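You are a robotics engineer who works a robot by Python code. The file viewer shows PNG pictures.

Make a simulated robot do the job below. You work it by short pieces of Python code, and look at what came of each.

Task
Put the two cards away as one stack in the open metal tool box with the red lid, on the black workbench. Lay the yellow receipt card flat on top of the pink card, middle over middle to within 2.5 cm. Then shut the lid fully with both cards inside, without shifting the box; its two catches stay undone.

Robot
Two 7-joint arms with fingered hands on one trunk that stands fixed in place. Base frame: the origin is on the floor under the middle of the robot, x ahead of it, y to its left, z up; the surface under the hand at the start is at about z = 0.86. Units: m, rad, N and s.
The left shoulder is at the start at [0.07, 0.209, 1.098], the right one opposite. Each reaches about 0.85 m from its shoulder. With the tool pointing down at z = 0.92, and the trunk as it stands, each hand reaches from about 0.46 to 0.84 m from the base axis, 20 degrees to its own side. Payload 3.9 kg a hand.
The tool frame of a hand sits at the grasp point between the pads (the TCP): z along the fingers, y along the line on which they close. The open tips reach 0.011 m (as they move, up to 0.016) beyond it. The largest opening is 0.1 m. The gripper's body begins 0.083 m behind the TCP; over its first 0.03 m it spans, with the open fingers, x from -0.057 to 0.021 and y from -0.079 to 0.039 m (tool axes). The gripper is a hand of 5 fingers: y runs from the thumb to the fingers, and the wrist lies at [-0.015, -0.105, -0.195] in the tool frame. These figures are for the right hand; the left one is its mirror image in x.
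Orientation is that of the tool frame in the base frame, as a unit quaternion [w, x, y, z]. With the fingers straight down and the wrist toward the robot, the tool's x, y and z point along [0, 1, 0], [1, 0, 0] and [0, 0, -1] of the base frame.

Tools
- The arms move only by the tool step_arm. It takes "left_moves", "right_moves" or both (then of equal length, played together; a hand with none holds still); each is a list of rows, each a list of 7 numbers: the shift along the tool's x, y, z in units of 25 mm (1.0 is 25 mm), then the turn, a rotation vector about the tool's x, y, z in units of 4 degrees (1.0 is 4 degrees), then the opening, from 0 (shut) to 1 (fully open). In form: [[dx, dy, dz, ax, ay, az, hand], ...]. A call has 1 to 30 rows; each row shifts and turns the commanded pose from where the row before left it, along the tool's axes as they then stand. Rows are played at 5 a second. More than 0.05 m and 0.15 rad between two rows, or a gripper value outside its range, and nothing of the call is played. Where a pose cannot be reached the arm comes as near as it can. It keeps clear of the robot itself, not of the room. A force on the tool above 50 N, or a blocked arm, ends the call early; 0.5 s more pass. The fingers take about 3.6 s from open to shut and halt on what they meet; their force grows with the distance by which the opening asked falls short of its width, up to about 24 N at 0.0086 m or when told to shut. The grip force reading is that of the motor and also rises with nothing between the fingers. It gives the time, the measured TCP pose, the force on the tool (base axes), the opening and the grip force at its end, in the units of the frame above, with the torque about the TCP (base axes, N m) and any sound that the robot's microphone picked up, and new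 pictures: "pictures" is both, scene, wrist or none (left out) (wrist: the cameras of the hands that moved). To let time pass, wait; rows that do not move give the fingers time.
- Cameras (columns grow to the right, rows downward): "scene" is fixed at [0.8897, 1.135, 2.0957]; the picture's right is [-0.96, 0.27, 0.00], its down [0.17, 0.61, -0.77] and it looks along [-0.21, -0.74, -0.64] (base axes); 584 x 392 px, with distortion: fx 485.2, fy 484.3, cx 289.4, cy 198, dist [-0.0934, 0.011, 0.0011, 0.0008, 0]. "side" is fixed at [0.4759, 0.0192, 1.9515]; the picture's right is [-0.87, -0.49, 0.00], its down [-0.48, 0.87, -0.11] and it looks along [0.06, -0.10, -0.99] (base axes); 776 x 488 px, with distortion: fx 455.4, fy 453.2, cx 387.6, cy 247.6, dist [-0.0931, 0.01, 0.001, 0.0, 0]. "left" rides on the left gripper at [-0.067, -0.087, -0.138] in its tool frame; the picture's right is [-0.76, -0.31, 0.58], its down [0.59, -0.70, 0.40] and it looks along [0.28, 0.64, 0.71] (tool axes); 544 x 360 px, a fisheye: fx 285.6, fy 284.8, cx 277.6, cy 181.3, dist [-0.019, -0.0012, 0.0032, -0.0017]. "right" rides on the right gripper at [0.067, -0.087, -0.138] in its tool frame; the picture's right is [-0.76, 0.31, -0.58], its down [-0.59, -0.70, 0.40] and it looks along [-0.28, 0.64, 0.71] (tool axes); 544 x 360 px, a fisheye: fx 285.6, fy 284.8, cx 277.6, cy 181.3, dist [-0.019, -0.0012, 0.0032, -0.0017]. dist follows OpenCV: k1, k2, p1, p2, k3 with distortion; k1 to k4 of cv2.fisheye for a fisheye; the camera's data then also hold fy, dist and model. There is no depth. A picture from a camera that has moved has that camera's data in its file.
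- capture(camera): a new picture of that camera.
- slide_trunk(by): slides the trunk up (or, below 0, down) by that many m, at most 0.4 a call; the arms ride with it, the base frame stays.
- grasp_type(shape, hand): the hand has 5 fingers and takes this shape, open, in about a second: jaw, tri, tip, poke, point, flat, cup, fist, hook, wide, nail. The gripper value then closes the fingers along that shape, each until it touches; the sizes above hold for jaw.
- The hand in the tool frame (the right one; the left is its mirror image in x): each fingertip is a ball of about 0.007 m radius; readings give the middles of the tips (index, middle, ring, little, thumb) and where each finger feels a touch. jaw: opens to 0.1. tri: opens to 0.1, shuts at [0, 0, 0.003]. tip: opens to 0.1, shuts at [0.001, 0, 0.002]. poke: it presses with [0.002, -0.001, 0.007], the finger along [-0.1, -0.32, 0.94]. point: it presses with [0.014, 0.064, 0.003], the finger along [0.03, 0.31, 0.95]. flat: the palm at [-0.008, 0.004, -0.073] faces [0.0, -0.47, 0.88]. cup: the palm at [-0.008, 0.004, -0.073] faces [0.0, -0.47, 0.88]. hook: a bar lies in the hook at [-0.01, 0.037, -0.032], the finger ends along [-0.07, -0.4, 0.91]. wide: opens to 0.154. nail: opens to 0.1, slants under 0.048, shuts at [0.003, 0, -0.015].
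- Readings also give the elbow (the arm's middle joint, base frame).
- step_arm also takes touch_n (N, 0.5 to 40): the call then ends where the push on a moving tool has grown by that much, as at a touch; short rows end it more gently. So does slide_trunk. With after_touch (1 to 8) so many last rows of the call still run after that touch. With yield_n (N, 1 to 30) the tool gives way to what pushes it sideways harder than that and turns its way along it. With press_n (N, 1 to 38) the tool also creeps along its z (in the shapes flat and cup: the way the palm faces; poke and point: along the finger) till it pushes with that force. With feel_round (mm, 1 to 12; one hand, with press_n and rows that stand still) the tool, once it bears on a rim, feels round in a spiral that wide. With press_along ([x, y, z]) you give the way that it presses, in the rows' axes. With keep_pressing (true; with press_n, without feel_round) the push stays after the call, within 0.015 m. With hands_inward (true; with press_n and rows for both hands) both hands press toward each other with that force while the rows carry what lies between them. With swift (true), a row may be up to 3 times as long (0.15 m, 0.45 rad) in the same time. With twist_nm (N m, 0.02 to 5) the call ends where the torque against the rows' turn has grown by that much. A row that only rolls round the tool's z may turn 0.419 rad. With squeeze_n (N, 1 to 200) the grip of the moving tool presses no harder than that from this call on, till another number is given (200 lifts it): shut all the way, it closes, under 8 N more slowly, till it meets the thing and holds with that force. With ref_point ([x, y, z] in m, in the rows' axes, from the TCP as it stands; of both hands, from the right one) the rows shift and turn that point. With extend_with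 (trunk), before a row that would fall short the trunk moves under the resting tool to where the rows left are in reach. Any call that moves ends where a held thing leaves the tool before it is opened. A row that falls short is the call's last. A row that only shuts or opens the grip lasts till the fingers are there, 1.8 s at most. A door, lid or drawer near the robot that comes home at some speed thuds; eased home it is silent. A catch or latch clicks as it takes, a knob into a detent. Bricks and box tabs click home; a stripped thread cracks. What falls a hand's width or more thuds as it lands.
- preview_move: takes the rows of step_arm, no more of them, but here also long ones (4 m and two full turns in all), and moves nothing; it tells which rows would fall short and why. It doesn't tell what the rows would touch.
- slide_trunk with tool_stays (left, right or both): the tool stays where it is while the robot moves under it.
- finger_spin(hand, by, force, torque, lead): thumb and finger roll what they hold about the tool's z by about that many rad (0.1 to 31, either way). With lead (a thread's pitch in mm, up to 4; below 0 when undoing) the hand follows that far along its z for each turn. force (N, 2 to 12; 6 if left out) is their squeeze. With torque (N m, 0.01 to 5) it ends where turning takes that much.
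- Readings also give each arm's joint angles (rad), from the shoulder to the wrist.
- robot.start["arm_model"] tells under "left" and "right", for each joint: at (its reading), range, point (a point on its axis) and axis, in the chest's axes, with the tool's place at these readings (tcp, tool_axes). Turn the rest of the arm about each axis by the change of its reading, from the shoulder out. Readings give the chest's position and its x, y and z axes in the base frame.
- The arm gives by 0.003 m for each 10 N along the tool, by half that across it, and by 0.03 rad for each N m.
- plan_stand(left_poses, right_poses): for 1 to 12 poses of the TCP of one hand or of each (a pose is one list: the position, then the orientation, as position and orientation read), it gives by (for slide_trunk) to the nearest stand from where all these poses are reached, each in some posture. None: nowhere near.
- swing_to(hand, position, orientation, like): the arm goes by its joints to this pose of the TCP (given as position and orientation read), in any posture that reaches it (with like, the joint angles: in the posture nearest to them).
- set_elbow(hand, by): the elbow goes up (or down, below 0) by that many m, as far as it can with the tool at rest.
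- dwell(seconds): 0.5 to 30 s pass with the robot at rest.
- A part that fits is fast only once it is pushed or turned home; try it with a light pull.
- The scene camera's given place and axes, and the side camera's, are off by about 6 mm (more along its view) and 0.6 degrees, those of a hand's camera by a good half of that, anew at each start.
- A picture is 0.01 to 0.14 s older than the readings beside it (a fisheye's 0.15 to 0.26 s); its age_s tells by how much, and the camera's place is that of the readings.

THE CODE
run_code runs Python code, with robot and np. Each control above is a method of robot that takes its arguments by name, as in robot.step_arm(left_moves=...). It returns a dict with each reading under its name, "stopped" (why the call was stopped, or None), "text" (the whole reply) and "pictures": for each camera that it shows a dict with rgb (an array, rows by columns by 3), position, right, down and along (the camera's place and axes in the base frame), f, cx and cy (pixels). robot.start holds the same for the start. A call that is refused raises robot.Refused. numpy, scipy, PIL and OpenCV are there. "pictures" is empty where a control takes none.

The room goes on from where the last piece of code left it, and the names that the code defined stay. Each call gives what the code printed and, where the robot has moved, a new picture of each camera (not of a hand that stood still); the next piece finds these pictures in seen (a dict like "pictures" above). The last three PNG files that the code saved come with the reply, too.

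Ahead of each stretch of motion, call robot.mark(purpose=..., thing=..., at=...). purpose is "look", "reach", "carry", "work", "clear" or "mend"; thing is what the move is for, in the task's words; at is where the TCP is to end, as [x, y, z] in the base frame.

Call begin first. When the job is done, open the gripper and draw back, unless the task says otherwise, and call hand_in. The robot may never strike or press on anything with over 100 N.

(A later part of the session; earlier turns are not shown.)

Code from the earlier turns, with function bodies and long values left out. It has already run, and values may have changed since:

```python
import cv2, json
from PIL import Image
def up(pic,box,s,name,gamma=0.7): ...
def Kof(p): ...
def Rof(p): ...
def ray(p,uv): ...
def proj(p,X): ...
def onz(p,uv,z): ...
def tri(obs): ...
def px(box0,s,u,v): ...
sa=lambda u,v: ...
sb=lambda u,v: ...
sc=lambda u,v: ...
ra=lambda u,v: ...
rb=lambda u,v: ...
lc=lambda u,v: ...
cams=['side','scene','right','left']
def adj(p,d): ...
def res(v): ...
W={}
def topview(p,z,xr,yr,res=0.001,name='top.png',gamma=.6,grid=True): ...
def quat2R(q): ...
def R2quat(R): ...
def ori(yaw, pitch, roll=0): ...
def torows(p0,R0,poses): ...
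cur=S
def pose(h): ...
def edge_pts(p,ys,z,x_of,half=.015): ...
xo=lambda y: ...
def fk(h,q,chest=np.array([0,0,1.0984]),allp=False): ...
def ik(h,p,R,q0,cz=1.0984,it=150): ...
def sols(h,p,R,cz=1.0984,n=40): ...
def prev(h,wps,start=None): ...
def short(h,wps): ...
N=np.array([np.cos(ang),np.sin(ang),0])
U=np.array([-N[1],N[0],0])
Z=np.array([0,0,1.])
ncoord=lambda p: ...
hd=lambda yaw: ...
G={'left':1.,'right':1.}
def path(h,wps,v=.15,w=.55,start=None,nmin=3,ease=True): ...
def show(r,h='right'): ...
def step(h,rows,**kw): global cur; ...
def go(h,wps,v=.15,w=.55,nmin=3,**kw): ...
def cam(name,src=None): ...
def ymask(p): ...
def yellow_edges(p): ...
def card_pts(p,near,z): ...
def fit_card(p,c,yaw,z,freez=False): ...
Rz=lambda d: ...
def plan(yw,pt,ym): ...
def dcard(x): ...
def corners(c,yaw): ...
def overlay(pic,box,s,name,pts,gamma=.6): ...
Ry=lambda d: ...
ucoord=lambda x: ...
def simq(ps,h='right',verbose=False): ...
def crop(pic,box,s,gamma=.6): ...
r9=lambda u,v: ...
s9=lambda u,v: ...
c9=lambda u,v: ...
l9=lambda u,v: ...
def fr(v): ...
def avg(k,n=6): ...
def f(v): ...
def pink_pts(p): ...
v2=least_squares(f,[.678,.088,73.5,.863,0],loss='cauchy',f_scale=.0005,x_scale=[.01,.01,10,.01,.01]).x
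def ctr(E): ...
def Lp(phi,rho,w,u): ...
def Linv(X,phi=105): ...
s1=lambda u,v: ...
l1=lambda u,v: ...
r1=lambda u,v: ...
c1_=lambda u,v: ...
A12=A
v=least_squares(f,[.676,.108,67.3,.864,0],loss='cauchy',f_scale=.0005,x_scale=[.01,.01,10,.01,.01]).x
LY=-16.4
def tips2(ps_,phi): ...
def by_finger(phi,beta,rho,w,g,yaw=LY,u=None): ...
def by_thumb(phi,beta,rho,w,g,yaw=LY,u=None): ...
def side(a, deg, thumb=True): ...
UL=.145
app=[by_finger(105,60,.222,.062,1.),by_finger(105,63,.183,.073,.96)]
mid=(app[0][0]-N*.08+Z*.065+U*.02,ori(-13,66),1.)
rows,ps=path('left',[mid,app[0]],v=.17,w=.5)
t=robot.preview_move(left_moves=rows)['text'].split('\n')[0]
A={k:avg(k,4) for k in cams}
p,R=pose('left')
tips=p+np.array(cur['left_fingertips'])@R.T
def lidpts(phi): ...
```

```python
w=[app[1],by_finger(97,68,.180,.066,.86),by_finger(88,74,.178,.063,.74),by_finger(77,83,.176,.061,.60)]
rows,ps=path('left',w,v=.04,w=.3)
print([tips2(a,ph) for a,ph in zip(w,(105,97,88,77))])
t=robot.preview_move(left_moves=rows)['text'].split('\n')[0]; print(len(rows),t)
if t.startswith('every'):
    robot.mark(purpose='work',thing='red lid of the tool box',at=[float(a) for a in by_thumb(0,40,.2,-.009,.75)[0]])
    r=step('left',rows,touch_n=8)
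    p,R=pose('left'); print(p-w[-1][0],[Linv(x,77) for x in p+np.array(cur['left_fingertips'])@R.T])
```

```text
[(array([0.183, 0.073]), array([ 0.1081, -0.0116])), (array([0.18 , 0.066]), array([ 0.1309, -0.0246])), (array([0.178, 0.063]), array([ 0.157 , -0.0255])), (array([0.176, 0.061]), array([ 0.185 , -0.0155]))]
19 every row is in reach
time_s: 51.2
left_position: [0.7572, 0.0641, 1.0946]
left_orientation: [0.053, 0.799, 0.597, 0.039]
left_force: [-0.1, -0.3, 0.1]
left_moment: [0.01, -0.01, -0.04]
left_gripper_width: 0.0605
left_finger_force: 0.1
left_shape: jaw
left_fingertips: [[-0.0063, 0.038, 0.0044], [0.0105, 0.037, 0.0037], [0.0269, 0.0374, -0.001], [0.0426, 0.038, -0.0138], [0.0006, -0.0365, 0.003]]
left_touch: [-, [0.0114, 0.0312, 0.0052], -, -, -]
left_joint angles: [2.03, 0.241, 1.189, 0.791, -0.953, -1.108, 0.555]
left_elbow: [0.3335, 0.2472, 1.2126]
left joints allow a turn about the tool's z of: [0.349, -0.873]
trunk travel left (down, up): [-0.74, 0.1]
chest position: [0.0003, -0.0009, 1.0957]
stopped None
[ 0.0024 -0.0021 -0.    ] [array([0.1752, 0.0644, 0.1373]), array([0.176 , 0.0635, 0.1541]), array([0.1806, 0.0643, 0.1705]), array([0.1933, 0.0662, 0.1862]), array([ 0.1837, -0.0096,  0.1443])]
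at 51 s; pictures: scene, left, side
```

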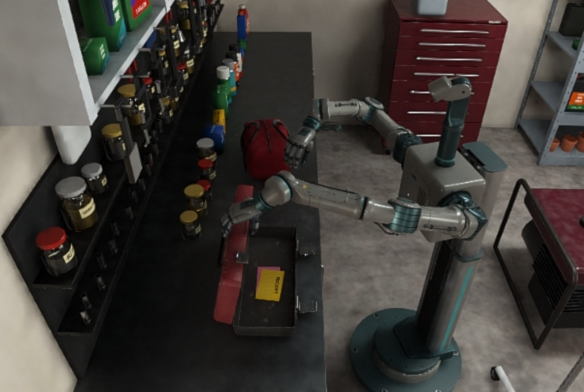

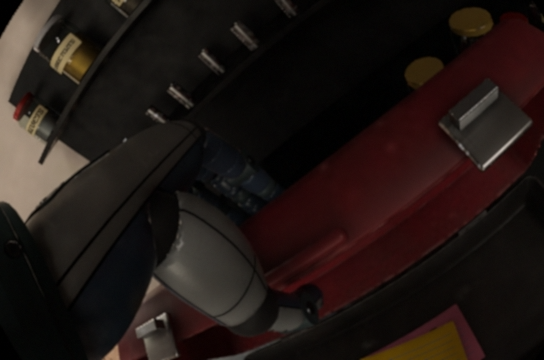

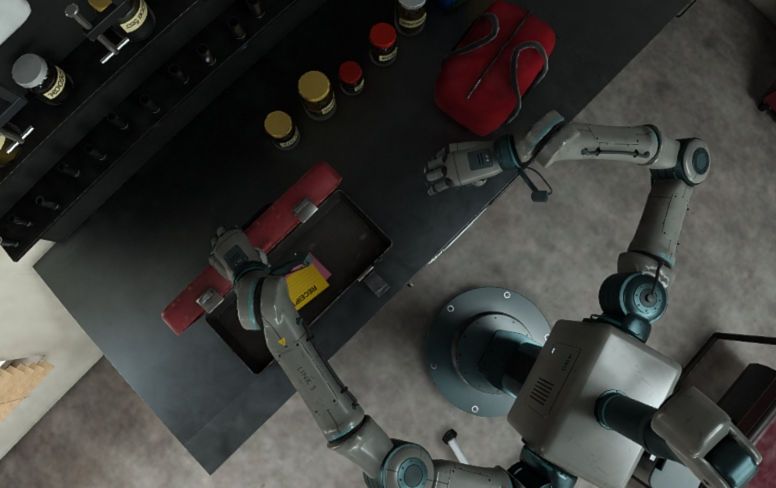

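```python
A={k:avg(k,4) for k in cams}; A14=A
p,R=pose('left'); tips=p+np.array(cur['left_fingertips'])@R.T
overlay(A['left'],(180,40,544,360),3,'a.png',lidpts(78.5)+[(tips,(0,255,0))],.5)
overlay(A['side'],(150,150,410,390),4,'b.png',lidpts(78.5)+[(np.array([W[k] for k in W if k[:3]=='rim']),(255,0,255))],.6)
overlay(A['right'],(150,0,350,180),5,'c.png',lidpts(78.5)+[(tips,(0,255,0))],.6)
```

```text
at 51 s; pictures: a.png, b.png, c.png
```

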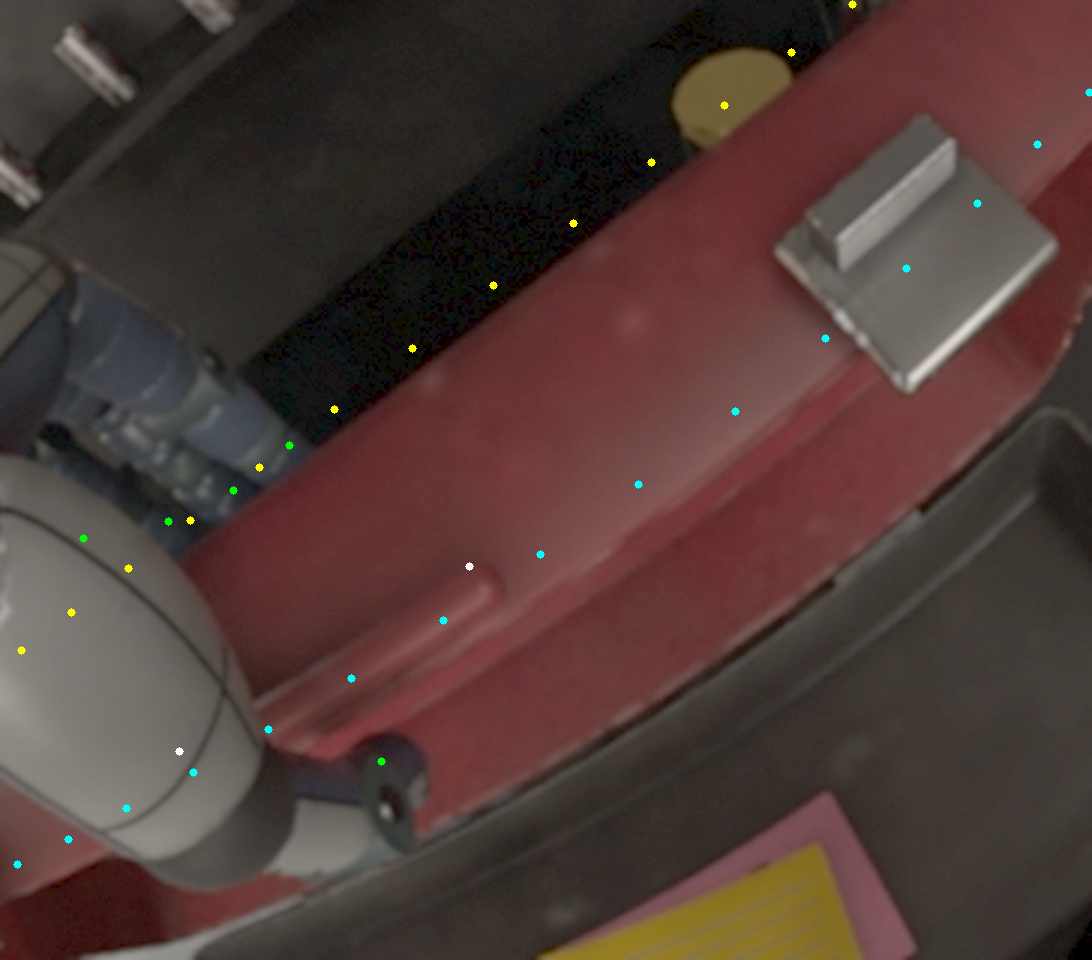

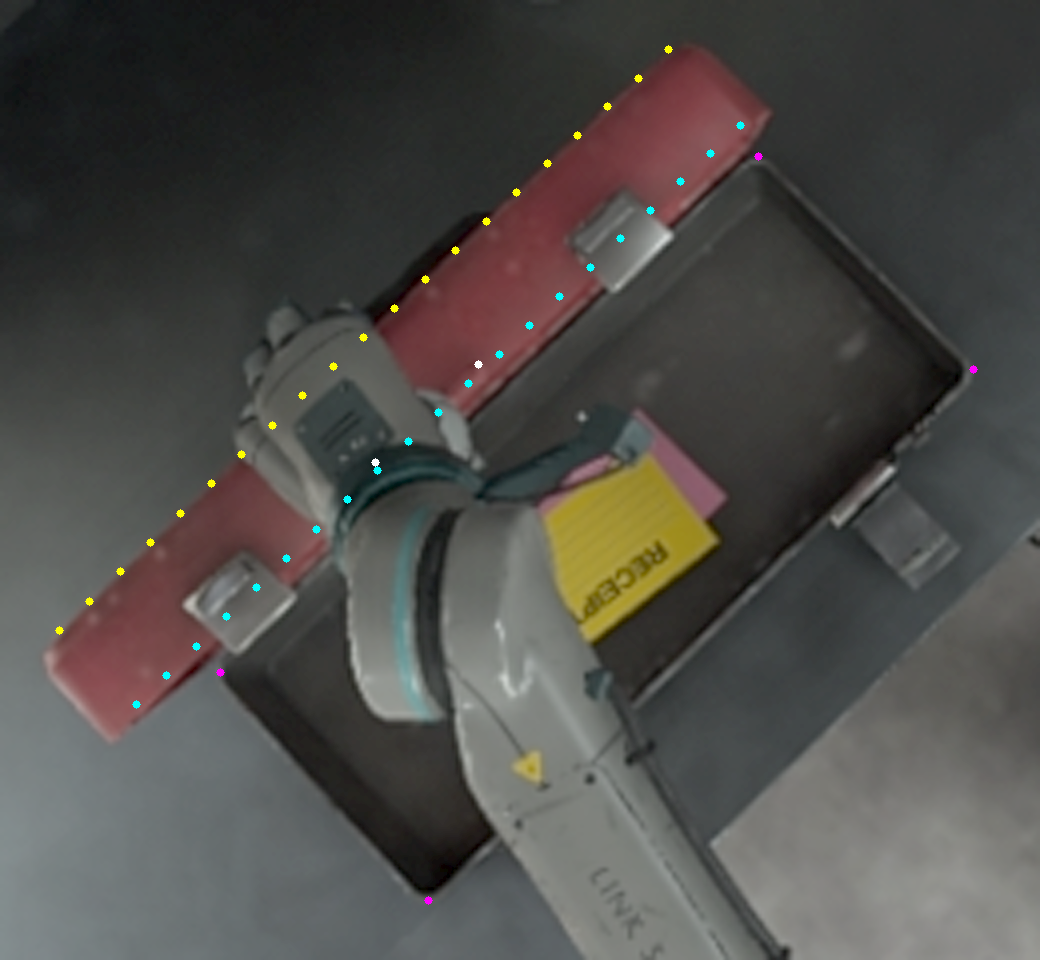

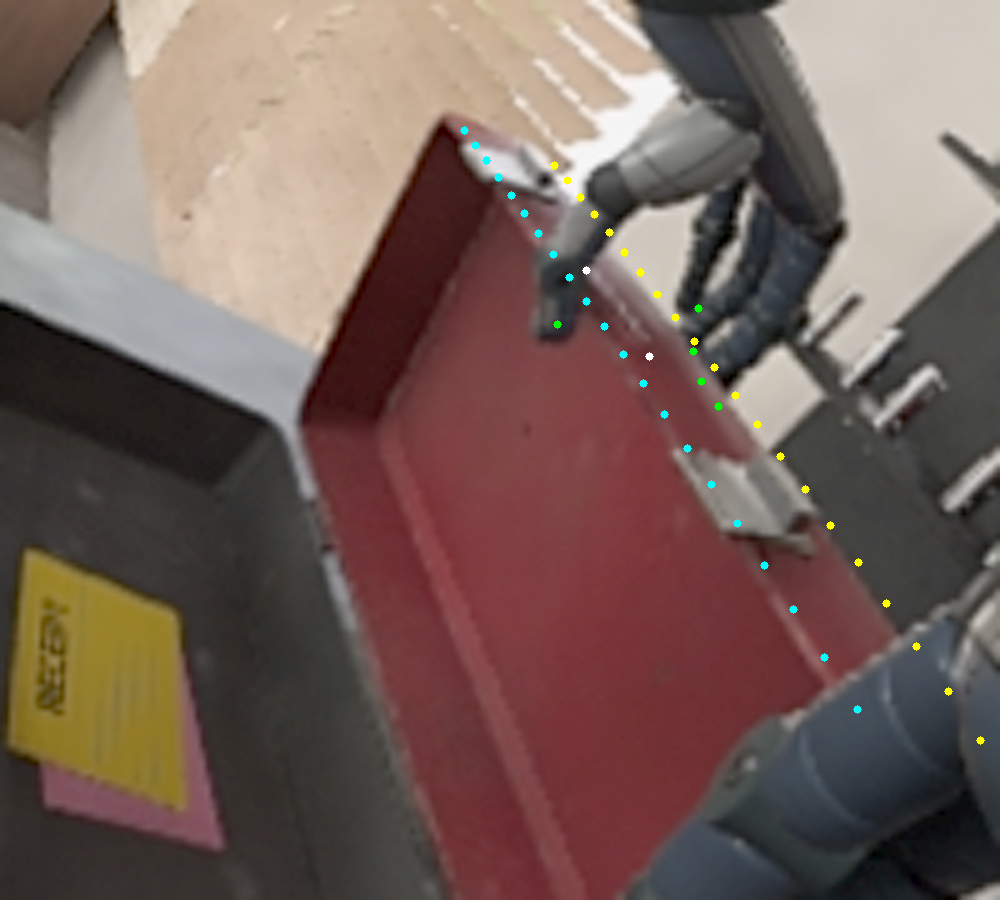

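```python
sched=[(68,80,3,.186,.60),(55,72,9,.188,.62),(40,62,15,.188,.65),(26,53,20,.189,.68),(13,45,23,.189,.73)]
sc_=np.array([(77,83,0,.184,.60)]+sched)[::-1]
w=[]
for ph in np.linspace(70,13,12):
    b,le,rho,g=[float(np.interp(ph,sc_[:,0],sc_[:,i])) for i in (1,2,3,4)]
    w.append(side(by_thumb(ph,b,rho,-.010,g),le))
rows,ps=path('left',w,v=.05,w=.25)
endw=[side(by_thumb(0,40,.2,-.012,.8),23),side(by_thumb(0,40,.23,-.012,.8),23)]
t=robot.preview_move(left_moves=rows)['text'].split('\n')[0]; print(len(rows),t,short('left',w+endw),simq(ps,'left'))
if t.startswith('every'):
    r=step('left',rows)
    p,R=pose('left'); print(p-w[-1][0],[Linv(x,13) for x in p+np.array(cur['left_fingertips'])@R.T])
```

```text
22 every row is in reach every row is in reach ('minq6 0.81 maxdq 0.13 err 0.000', array([ 2.16,  0.63,  0.77,  2.12, -2.57, -1.5 ,  2.31]), array([0.29, 0.36, 1.22]))
time_s: 56.0
left_position: [0.6204, 0.1063, 0.9772]
left_orientation: [0.189, 0.68, 0.603, 0.371]
left_force: [0.1, 0.5, -2.7]
left_moment: [-0.01, -0.07, 0.0]
left_gripper_width: 0.0729
left_finger_force: 0.1
left_shape: jaw
left_fingertips: [[-0.0056, 0.0438, 0.0027], [0.0108, 0.0431, 0.0047], [0.0283, 0.0437, 0.0002], [0.0417, 0.0437, -0.0164], [-0.0013, -0.0457, 0.0036]]
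left_touch: [-, -, -, -, [-0.0004, -0.0409, -0.0012]]
left_joint angles: [2.124, 0.658, 0.798, 2.129, -2.585, -1.511, 2.283]
left_elbow: [0.2876, 0.3681, 1.2058]
left joints allow a turn about the tool's z of: [2.269, -1.571]
trunk travel left (down, up): [-0.74, 0.1]
chest position: [0.0003, 0.0, 1.0987]
stopped None
[-0.0019  0.0011 -0.0002] [array([0.1419, 0.0645, 0.1414]), array([0.1461, 0.0663, 0.1573]), array([0.155 , 0.0727, 0.1716]), array([0.1724, 0.0836, 0.1775]), array([ 0.1903, -0.0108,  0.1457])]
at 56 s; pictures: scene, left, side
```

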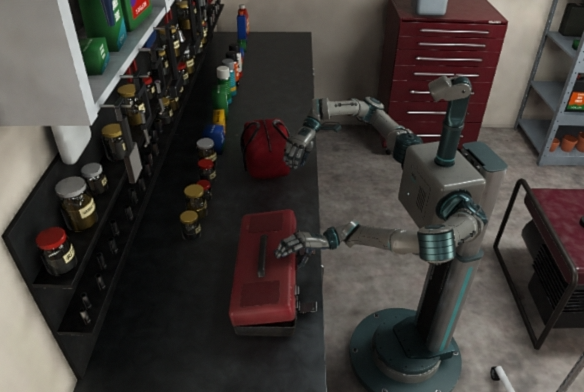

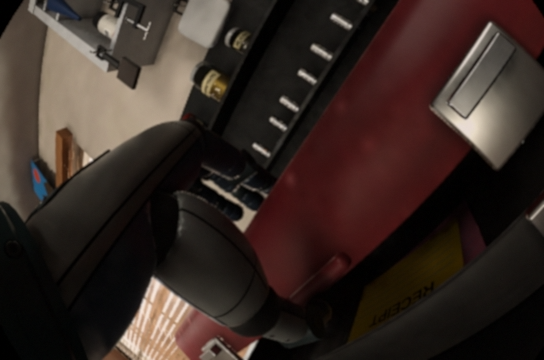

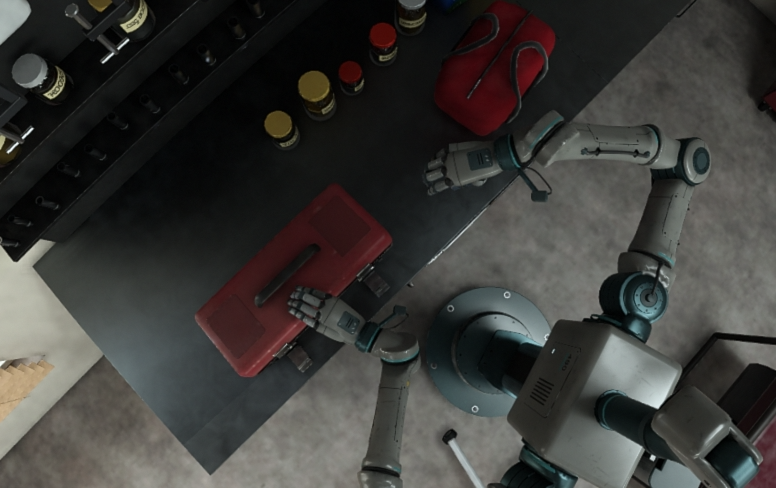

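```python
A={k:avg(k,6) for k in cams}; A15=A
p,R=pose('left'); tips=p+np.array(cur['left_fingertips'])@R.T
tc=p+R@[-.0004,-.0409,-.0012]; print('touch',Linv(tc,13),Linv(tc,0),'thumb',Linv(tips[4],0))
rimpts=[(np.array([Lp(0,.191,-.001,u) for u in np.arange(-.06,.36,.02)]),(255,0,255))]
overlay(A['left'],(240,130,544,360),4,'a.png',lidpts(12)+rimpts+[(tips,(0,255,0)),(tc,(255,0,0))],.4)
overlay(A['right'],(90,50,220,240),6,'c.png',lidpts(12)+rimpts+[(tips,(0,255,0))],.55)
overlay(A['scene'],(215,195,345,345),7,'b.png',lidpts(12)+rimpts+[(np.array([W[k] for k in W if k[:3]=='rim']),(255,255,255))],.6)
```

```text
touch [ 0.1917 -0.0042  0.1447] [0.1878 0.039  0.1447] thumb [0.1878 0.0323 0.1457]
at 56 s; pictures: a.png, c.png, b.png
```

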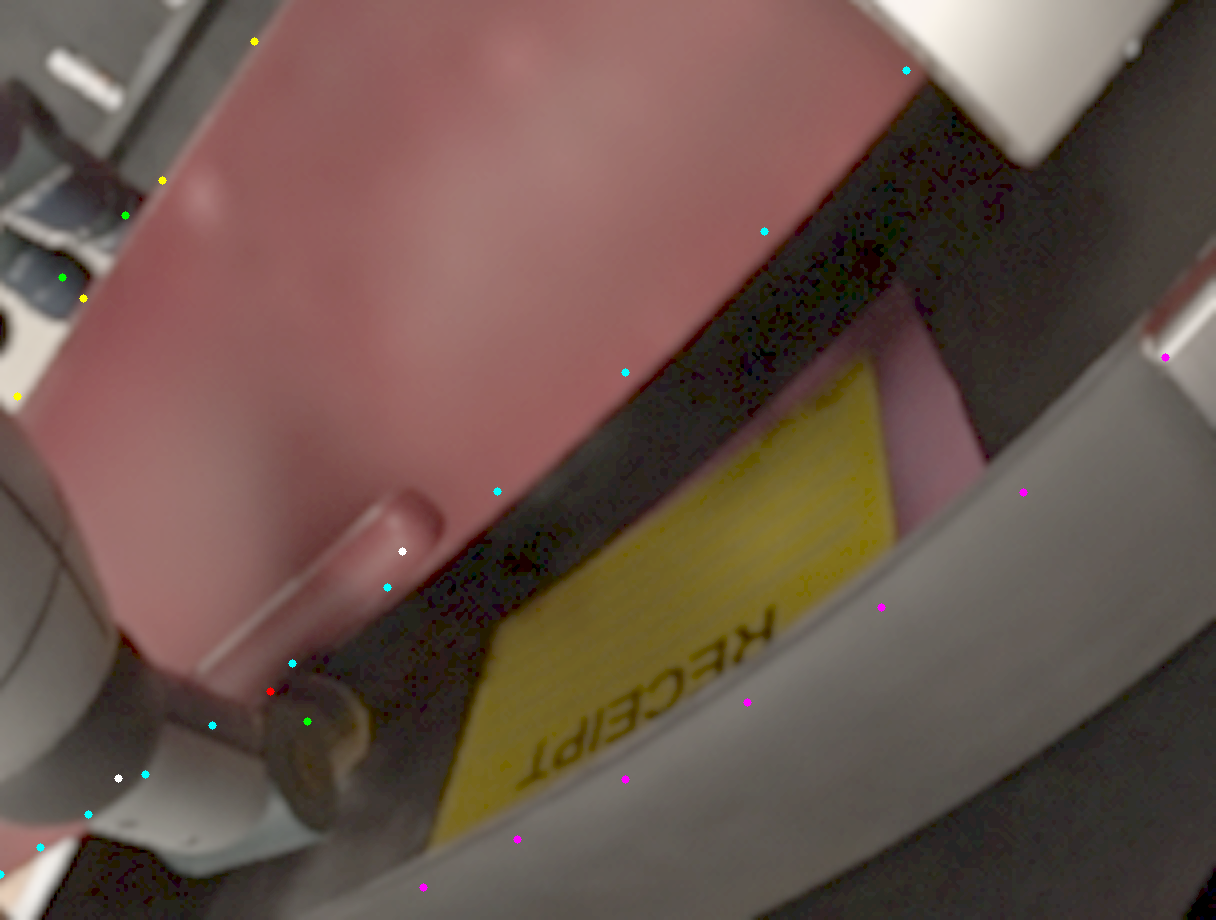

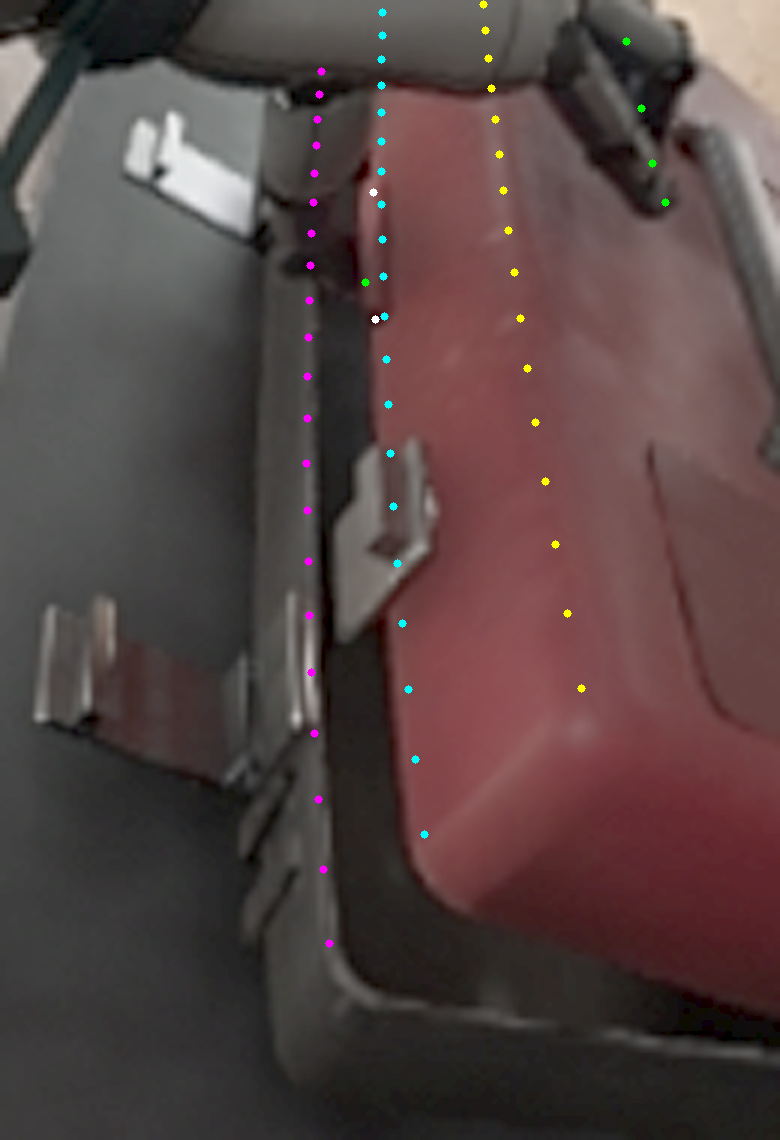

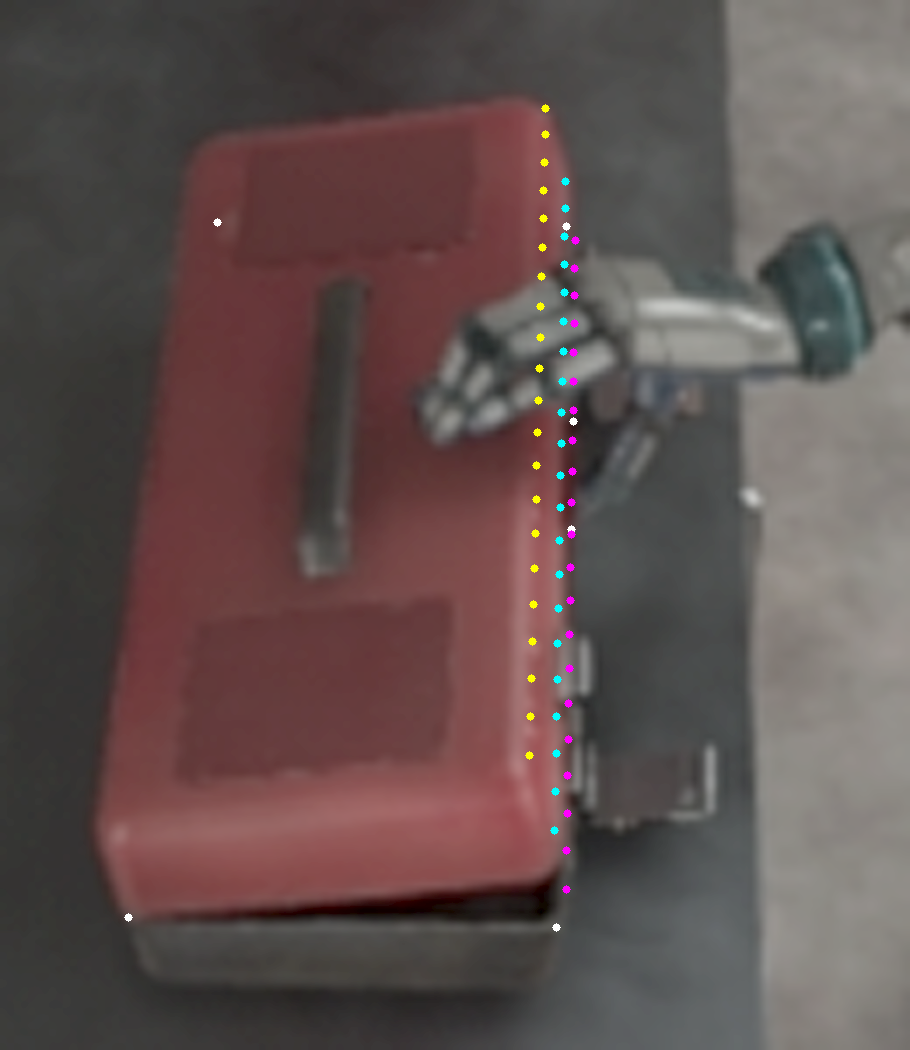

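```python
def by_tr(beta,rho,h_,g=.73):
    R=ori(LY,beta)@Ry(23); return (Lp(0,rho,h_,.1455)-R@[-.0005,-.0452,.0033],R,g)
print(Linv(p+R@[-.0005,-.0452,.0033],0))
w=[by_tr(39.5,.191,.018),by_tr(36.5,.1945,.0105),by_tr(35,.1978,.005),by_tr(34,.199,0),by_tr(33,.2005,-.008)]
rows,ps=path('left',w,v=.014,w=.12)
t=robot.preview_move(left_moves=rows)['text'].split('\n')[0]; print(len(rows),t,simq(ps,'left'))
print(short('left',w+[by_tr(34,.225,-.002,.85),(by_tr(45,.25,.1)[0],ori(LY,50)@Ry(20),.9)]))
if t.startswith('every'):
    r=step('left',rows,touch_n=6)
    p,R=pose('left'); print(p-w[-1][0],[Linv(x,0) for x in p+np.array(cur['left_fingertips'])@R.T])
```

```text
[0.1879 0.033  0.1464]
17 every row is in reach ('minq6 1.51 maxdq 0.03 err 0.000', array([ 1.9 ,  0.67,  0.77,  2.14, -2.83, -1.84,  2.58]), array([0.3 , 0.37, 1.16]))
every row is in reach
time_s: 59.6
left_position: [0.6009, 0.1104, 0.9505]
left_orientation: [0.266, 0.635, 0.59, 0.422]
left_force: [0.6, -0.1, -0.4]
left_moment: [0.0, 0.02, -0.01]
left_gripper_width: 0.0778
left_finger_force: 0.1
left_shape: jaw
left_fingertips: [[-0.0056, 0.0438, 0.0027], [0.0108, 0.0431, 0.0047], [0.0283, 0.0437, 0.0002], [0.0417, 0.0437, -0.0164], [-0.0009, -0.0494, 0.0035]]
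left_joint angles: [1.93, 0.677, 0.77, 2.154, -2.812, -1.817, 2.553]
left_elbow: [0.3007, 0.3747, 1.1626]
left joints allow a turn about the tool's z of: [0.524, -1.047]
trunk travel left (down, up): [-0.741, 0.099]
chest position: [0.0, -0.0002, 1.0986]
heard: click
stopped in row 16 (left hand): the force on the tool changed by as much as was asked; the commanded pose now lies on the row's line, as far along as the tool got
stopped stopped in row 16 (left hand): the force on the tool changed by as much as was asked; the commanded pose now lies on the row's line, as far along as the tool got
[ 0.0004 -0.0009  0.0088] [array([0.15  , 0.0745, 0.1395]), array([0.1542, 0.0766, 0.1554]), array([0.163 , 0.0832, 0.1697]), array([0.1801, 0.0945, 0.1755]), array([ 0.2021, -0.0027,  0.1449])]
at 60 s; pictures: scene, left, side
```

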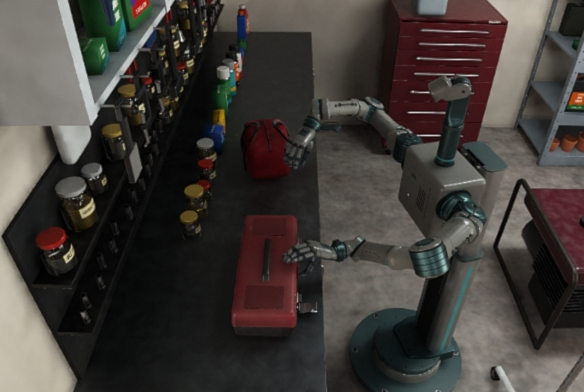

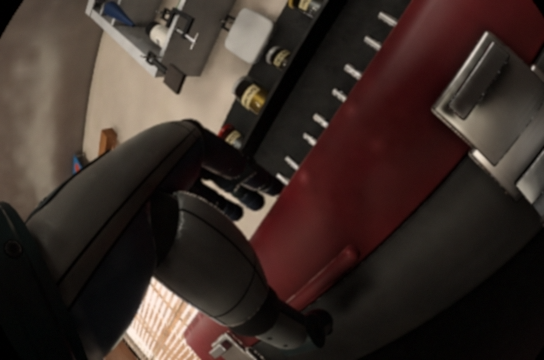

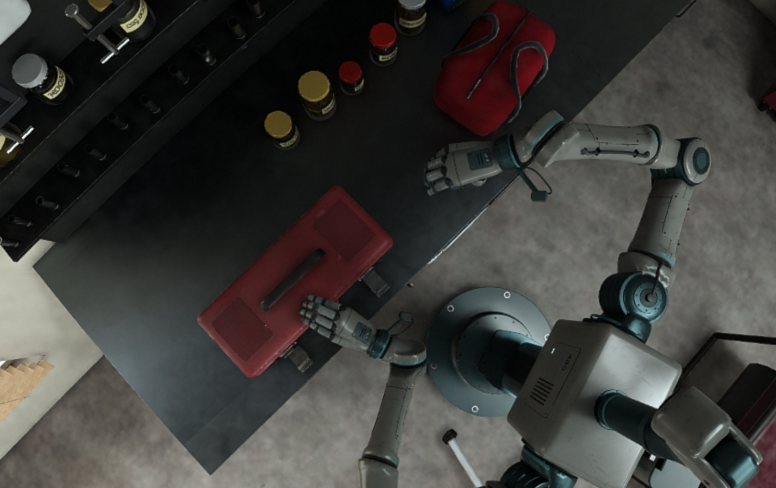

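```python
A={k:avg(k,6) for k in cams}; A16=A
up(A['left'],(180,20,544,360),3,'a.png',.4)
Image.fromarray(np.hstack([crop(A12['right'],(90,50,220,250),5,.5),crop(A['right'],(90,50,220,250),5,.5)])).save('b.png')
Image.fromarray(np.vstack([np.hstack([crop(A12['scene'],(215,270,325,345),6,.55),crop(A['scene'],(215,270,325,345),6,.55)]),np.hstack([crop(A12['side'],(240,225,405,385),4,.55),crop(A['side'],(240,225,405,385),4,.55)])])).save('c.png')
for k,b in(('side',(366,275,394,300)),('side',(292,350,316,376)),('scene',(303,295,322,317)),('right',(92,146,122,184))):
    g0=A12[k]['rgb'].mean(2).astype(np.float32); g1=A[k]['rgb'].mean(2).astype(np.float32)
    T=g0[b[1]:b[3],b[0]:b[2]]; M=np.array([[1,0,b[0]],[0,1,b[1]]],np.float32)
    try:
        cc_,M=cv2.findTransformECC(T,g1,M,cv2.MOTION_TRANSLATION,(3,100,1e-6),None,1); print(k,round(cc_,2),M[:,2]-b[:2])
    except Exception as e: print(k,'no fit')
```

```text
side 0.86 [ 0.1233 -0.0083]
side 0.9 [0.0459 0.0832]
scene 0.91 [-0.0106  0.0622]
right 0.64 [-0.0835 -1.1689]
at 60 s; pictures: a.png, b.png, c.png
```

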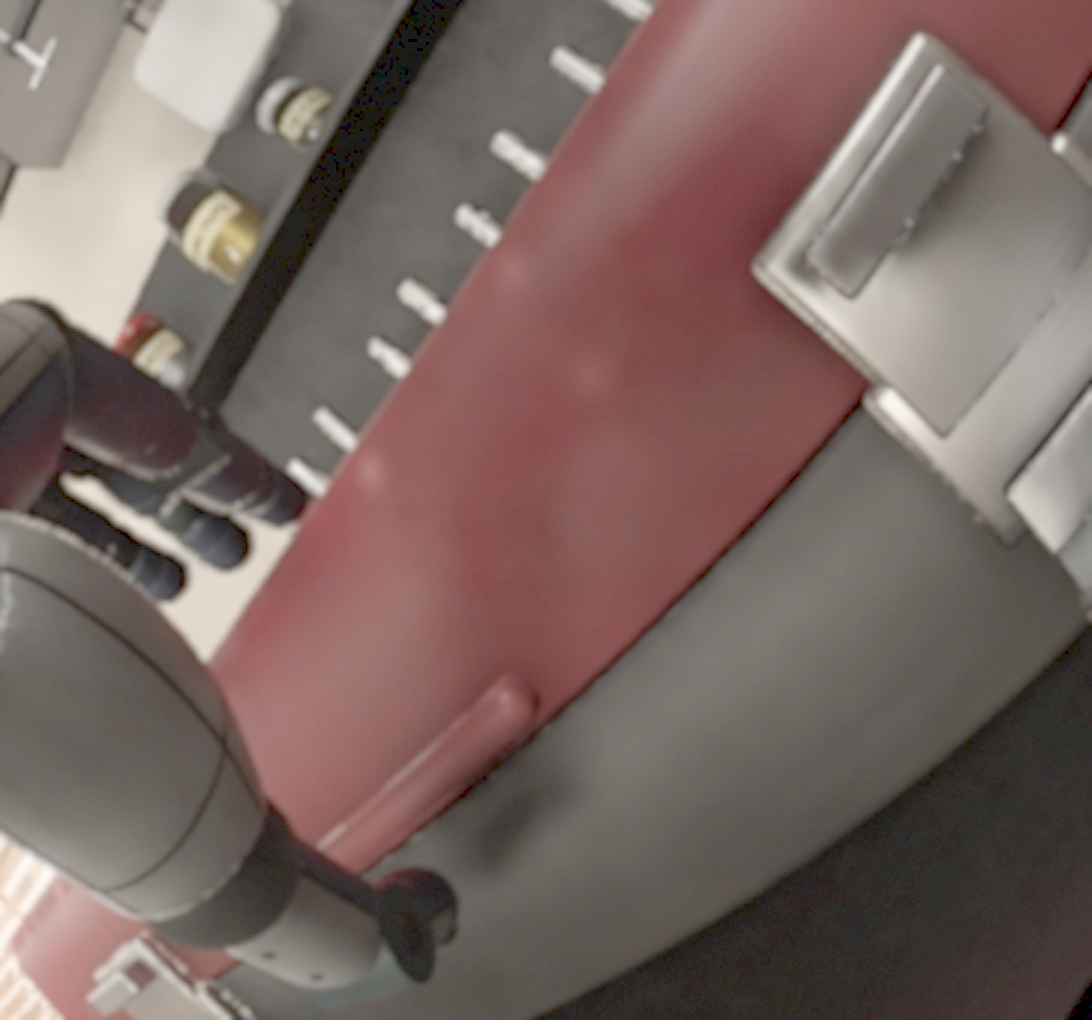

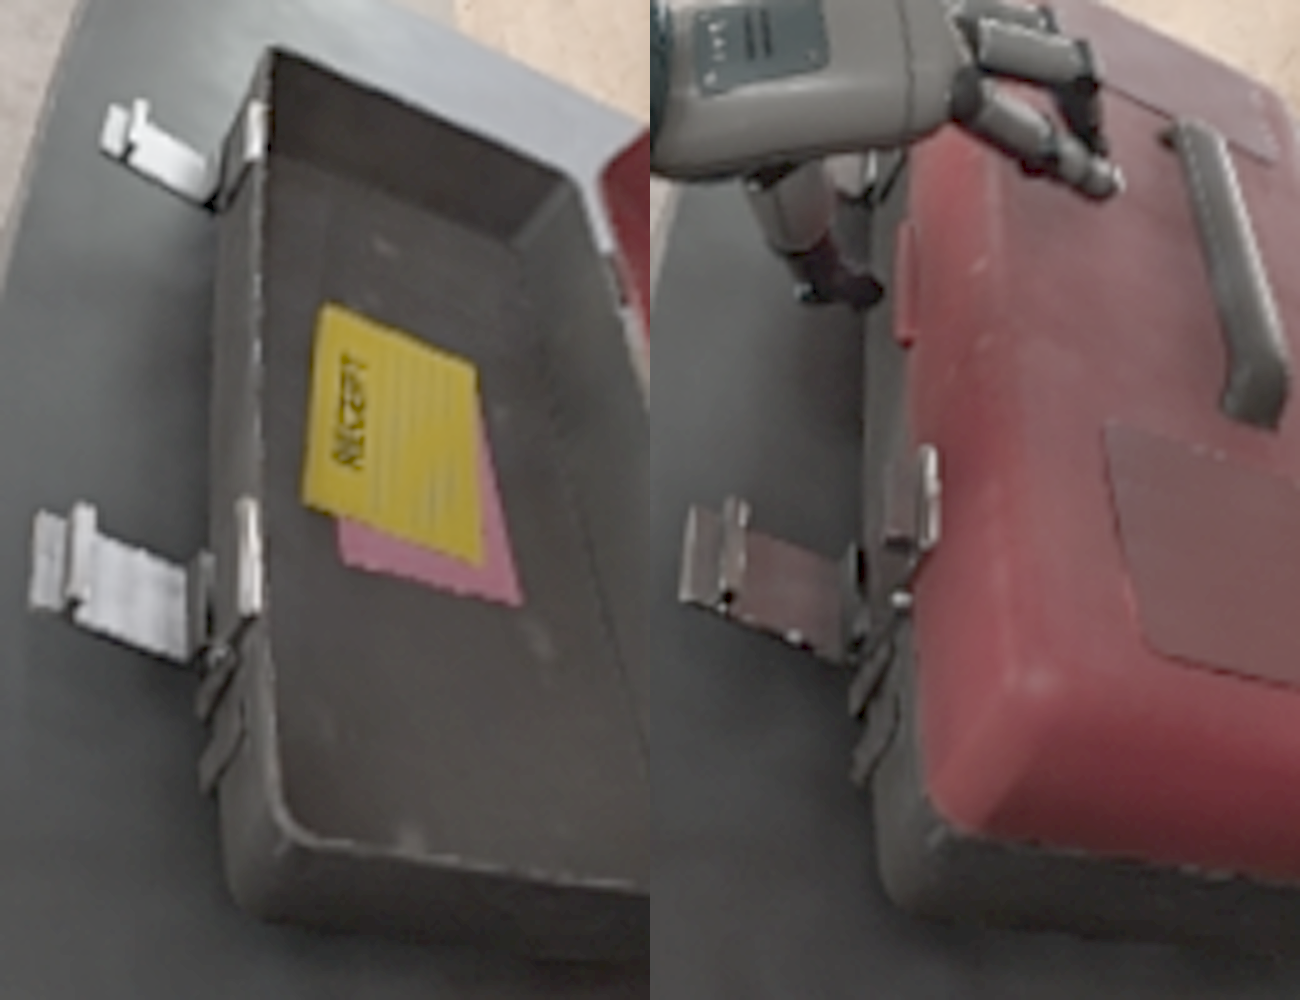

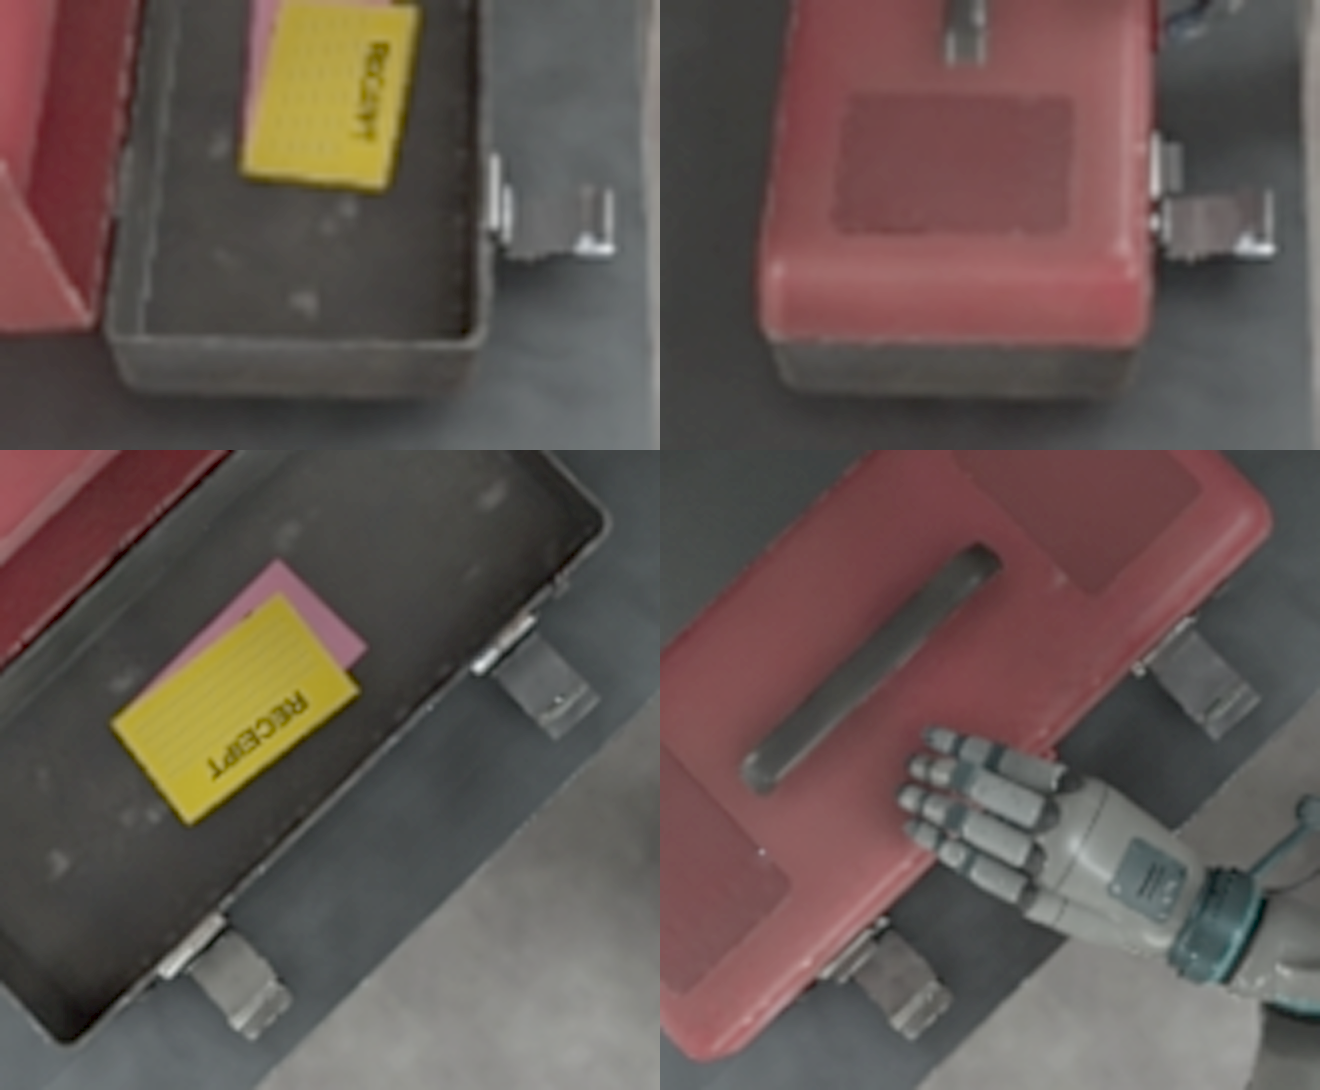

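```python
y_=onz(A15['left'],px((240,130),4,868,349),.865); k_=onz(A15['left'],px((240,130),4,903,279),.864)
print('corner to corner through the last gap',(y_-k_)[:2],'earlier',(corners(np.r_[v[:2],0],v[2])[2]-corners(np.r_[v2[:2],0],v2[2])[2])[:2])
p,R=pose('left'); G['left']=.75
end=p-N*.08+Z*.16+U*.07
w=[(p-N*.03+Z*.012,R,.82),(end,ori(-5,62)@Ry(15),1.)]
rows,ps=path('left',w,v=.12,w=.45)
t=robot.preview_move(left_moves=rows)['text'].split('\n')[0]; print(len(rows),t,simq(ps,'left'))
if t.startswith('every'):
    robot.mark(purpose='clear',thing='red lid of the tool box',at=[float(a) for a in end])
    rr=[[0,0,0,0,0,0,float(g)] for g in np.linspace(.46,1,len(rows))]
    r=robot.step_arm(left_moves=rows,right_moves=rr); cur={**cur,**r}; print(r['text'])
```

```text
corner to corner through the last gap [-0.0086  0.0168] earlier [-0.0106  0.0182]
11 every row is in reach ('minq6 1.35 maxdq 0.25 err 0.000', array([ 2.73,  1.06,  0.81,  2.28, -1.77, -1.35,  1.58]), array([0.15, 0.45, 1.24]))
time_s: 62.4
left_position: [0.5431, 0.1995, 1.1102]
left_orientation: [0.09, 0.688, 0.674, 0.254]
left_force: [0.9, 0.0, 0.3]
left_moment: [-0.01, -0.01, -0.02]
left_gripper_width: 0.0996
left_finger_force: 0.1
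left_shape: jaw
left_fingertips: [[-0.0062, 0.0558, 0.0004], [0.0115, 0.0571, 0.0041], [0.0273, 0.0567, -0.0002], [0.0431, 0.0543, -0.021], [0.0002, -0.0579, 0.0023]]
left_joint angles: [2.667, 1.082, 0.873, 2.276, -1.772, -1.386, 1.571]
left_elbow: [0.1586, 0.4502, 1.2273]
right_position: [0.4901, -0.2213, 1.0912]
right_orientation: [0.074, 0.416, 0.893, 0.157]
right_force: [-0.7, 0.2, -0.4]
right_moment: [0.02, -0.03, -0.03]
right_gripper_width: 0.0997
right_finger_force: 0.1
right_shape: jaw
right_fingertips: [[0.0066, 0.0548, 0.0001], [-0.0117, 0.0569, 0.0048], [-0.028, 0.0576, -0.0004], [-0.0433, 0.0536, -0.0197], [-0.0002, -0.058, 0.0032]]
right_joint angles: [1.614, 1.553, 1.96, 2.128, -0.949, -1.107, 0.204]
right_elbow: [0.1015, -0.4939, 1.1111]
left joints allow a turn about the tool's z of: [5.236, -1.92]
right joints allow a turn about the tool's z of: [1.745, -4.538]
trunk travel left (down, up): [-0.741, 0.099]
chest position: [0.0001, -0.0001, 1.0992]
chest axes: [[1.0, 0.0, -0.0001], [0.0, 1.0, -0.0001], [0.0001, 0.0001, 1.0]]
at 62 s; pictures: scene, right, left, side
```

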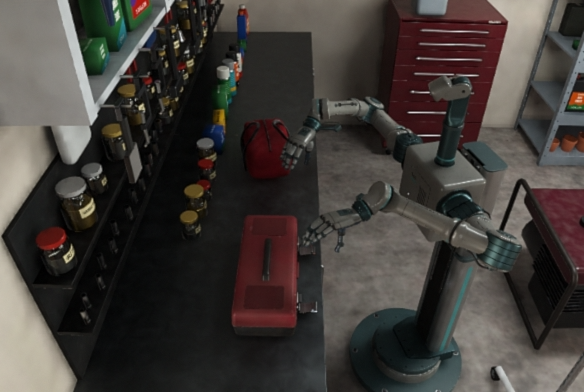

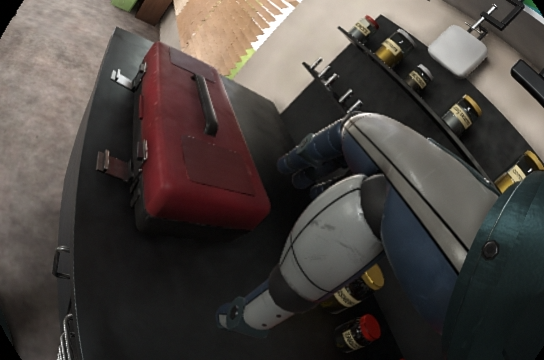

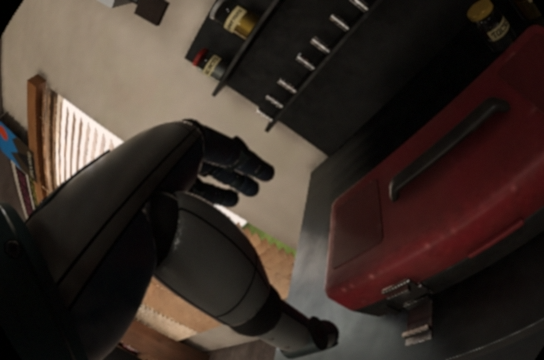

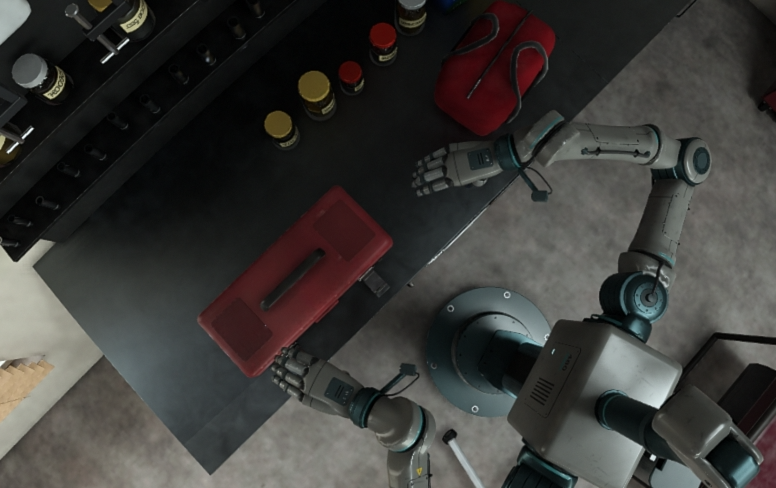

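Request:
hand_in()

```text
Handed in.
```

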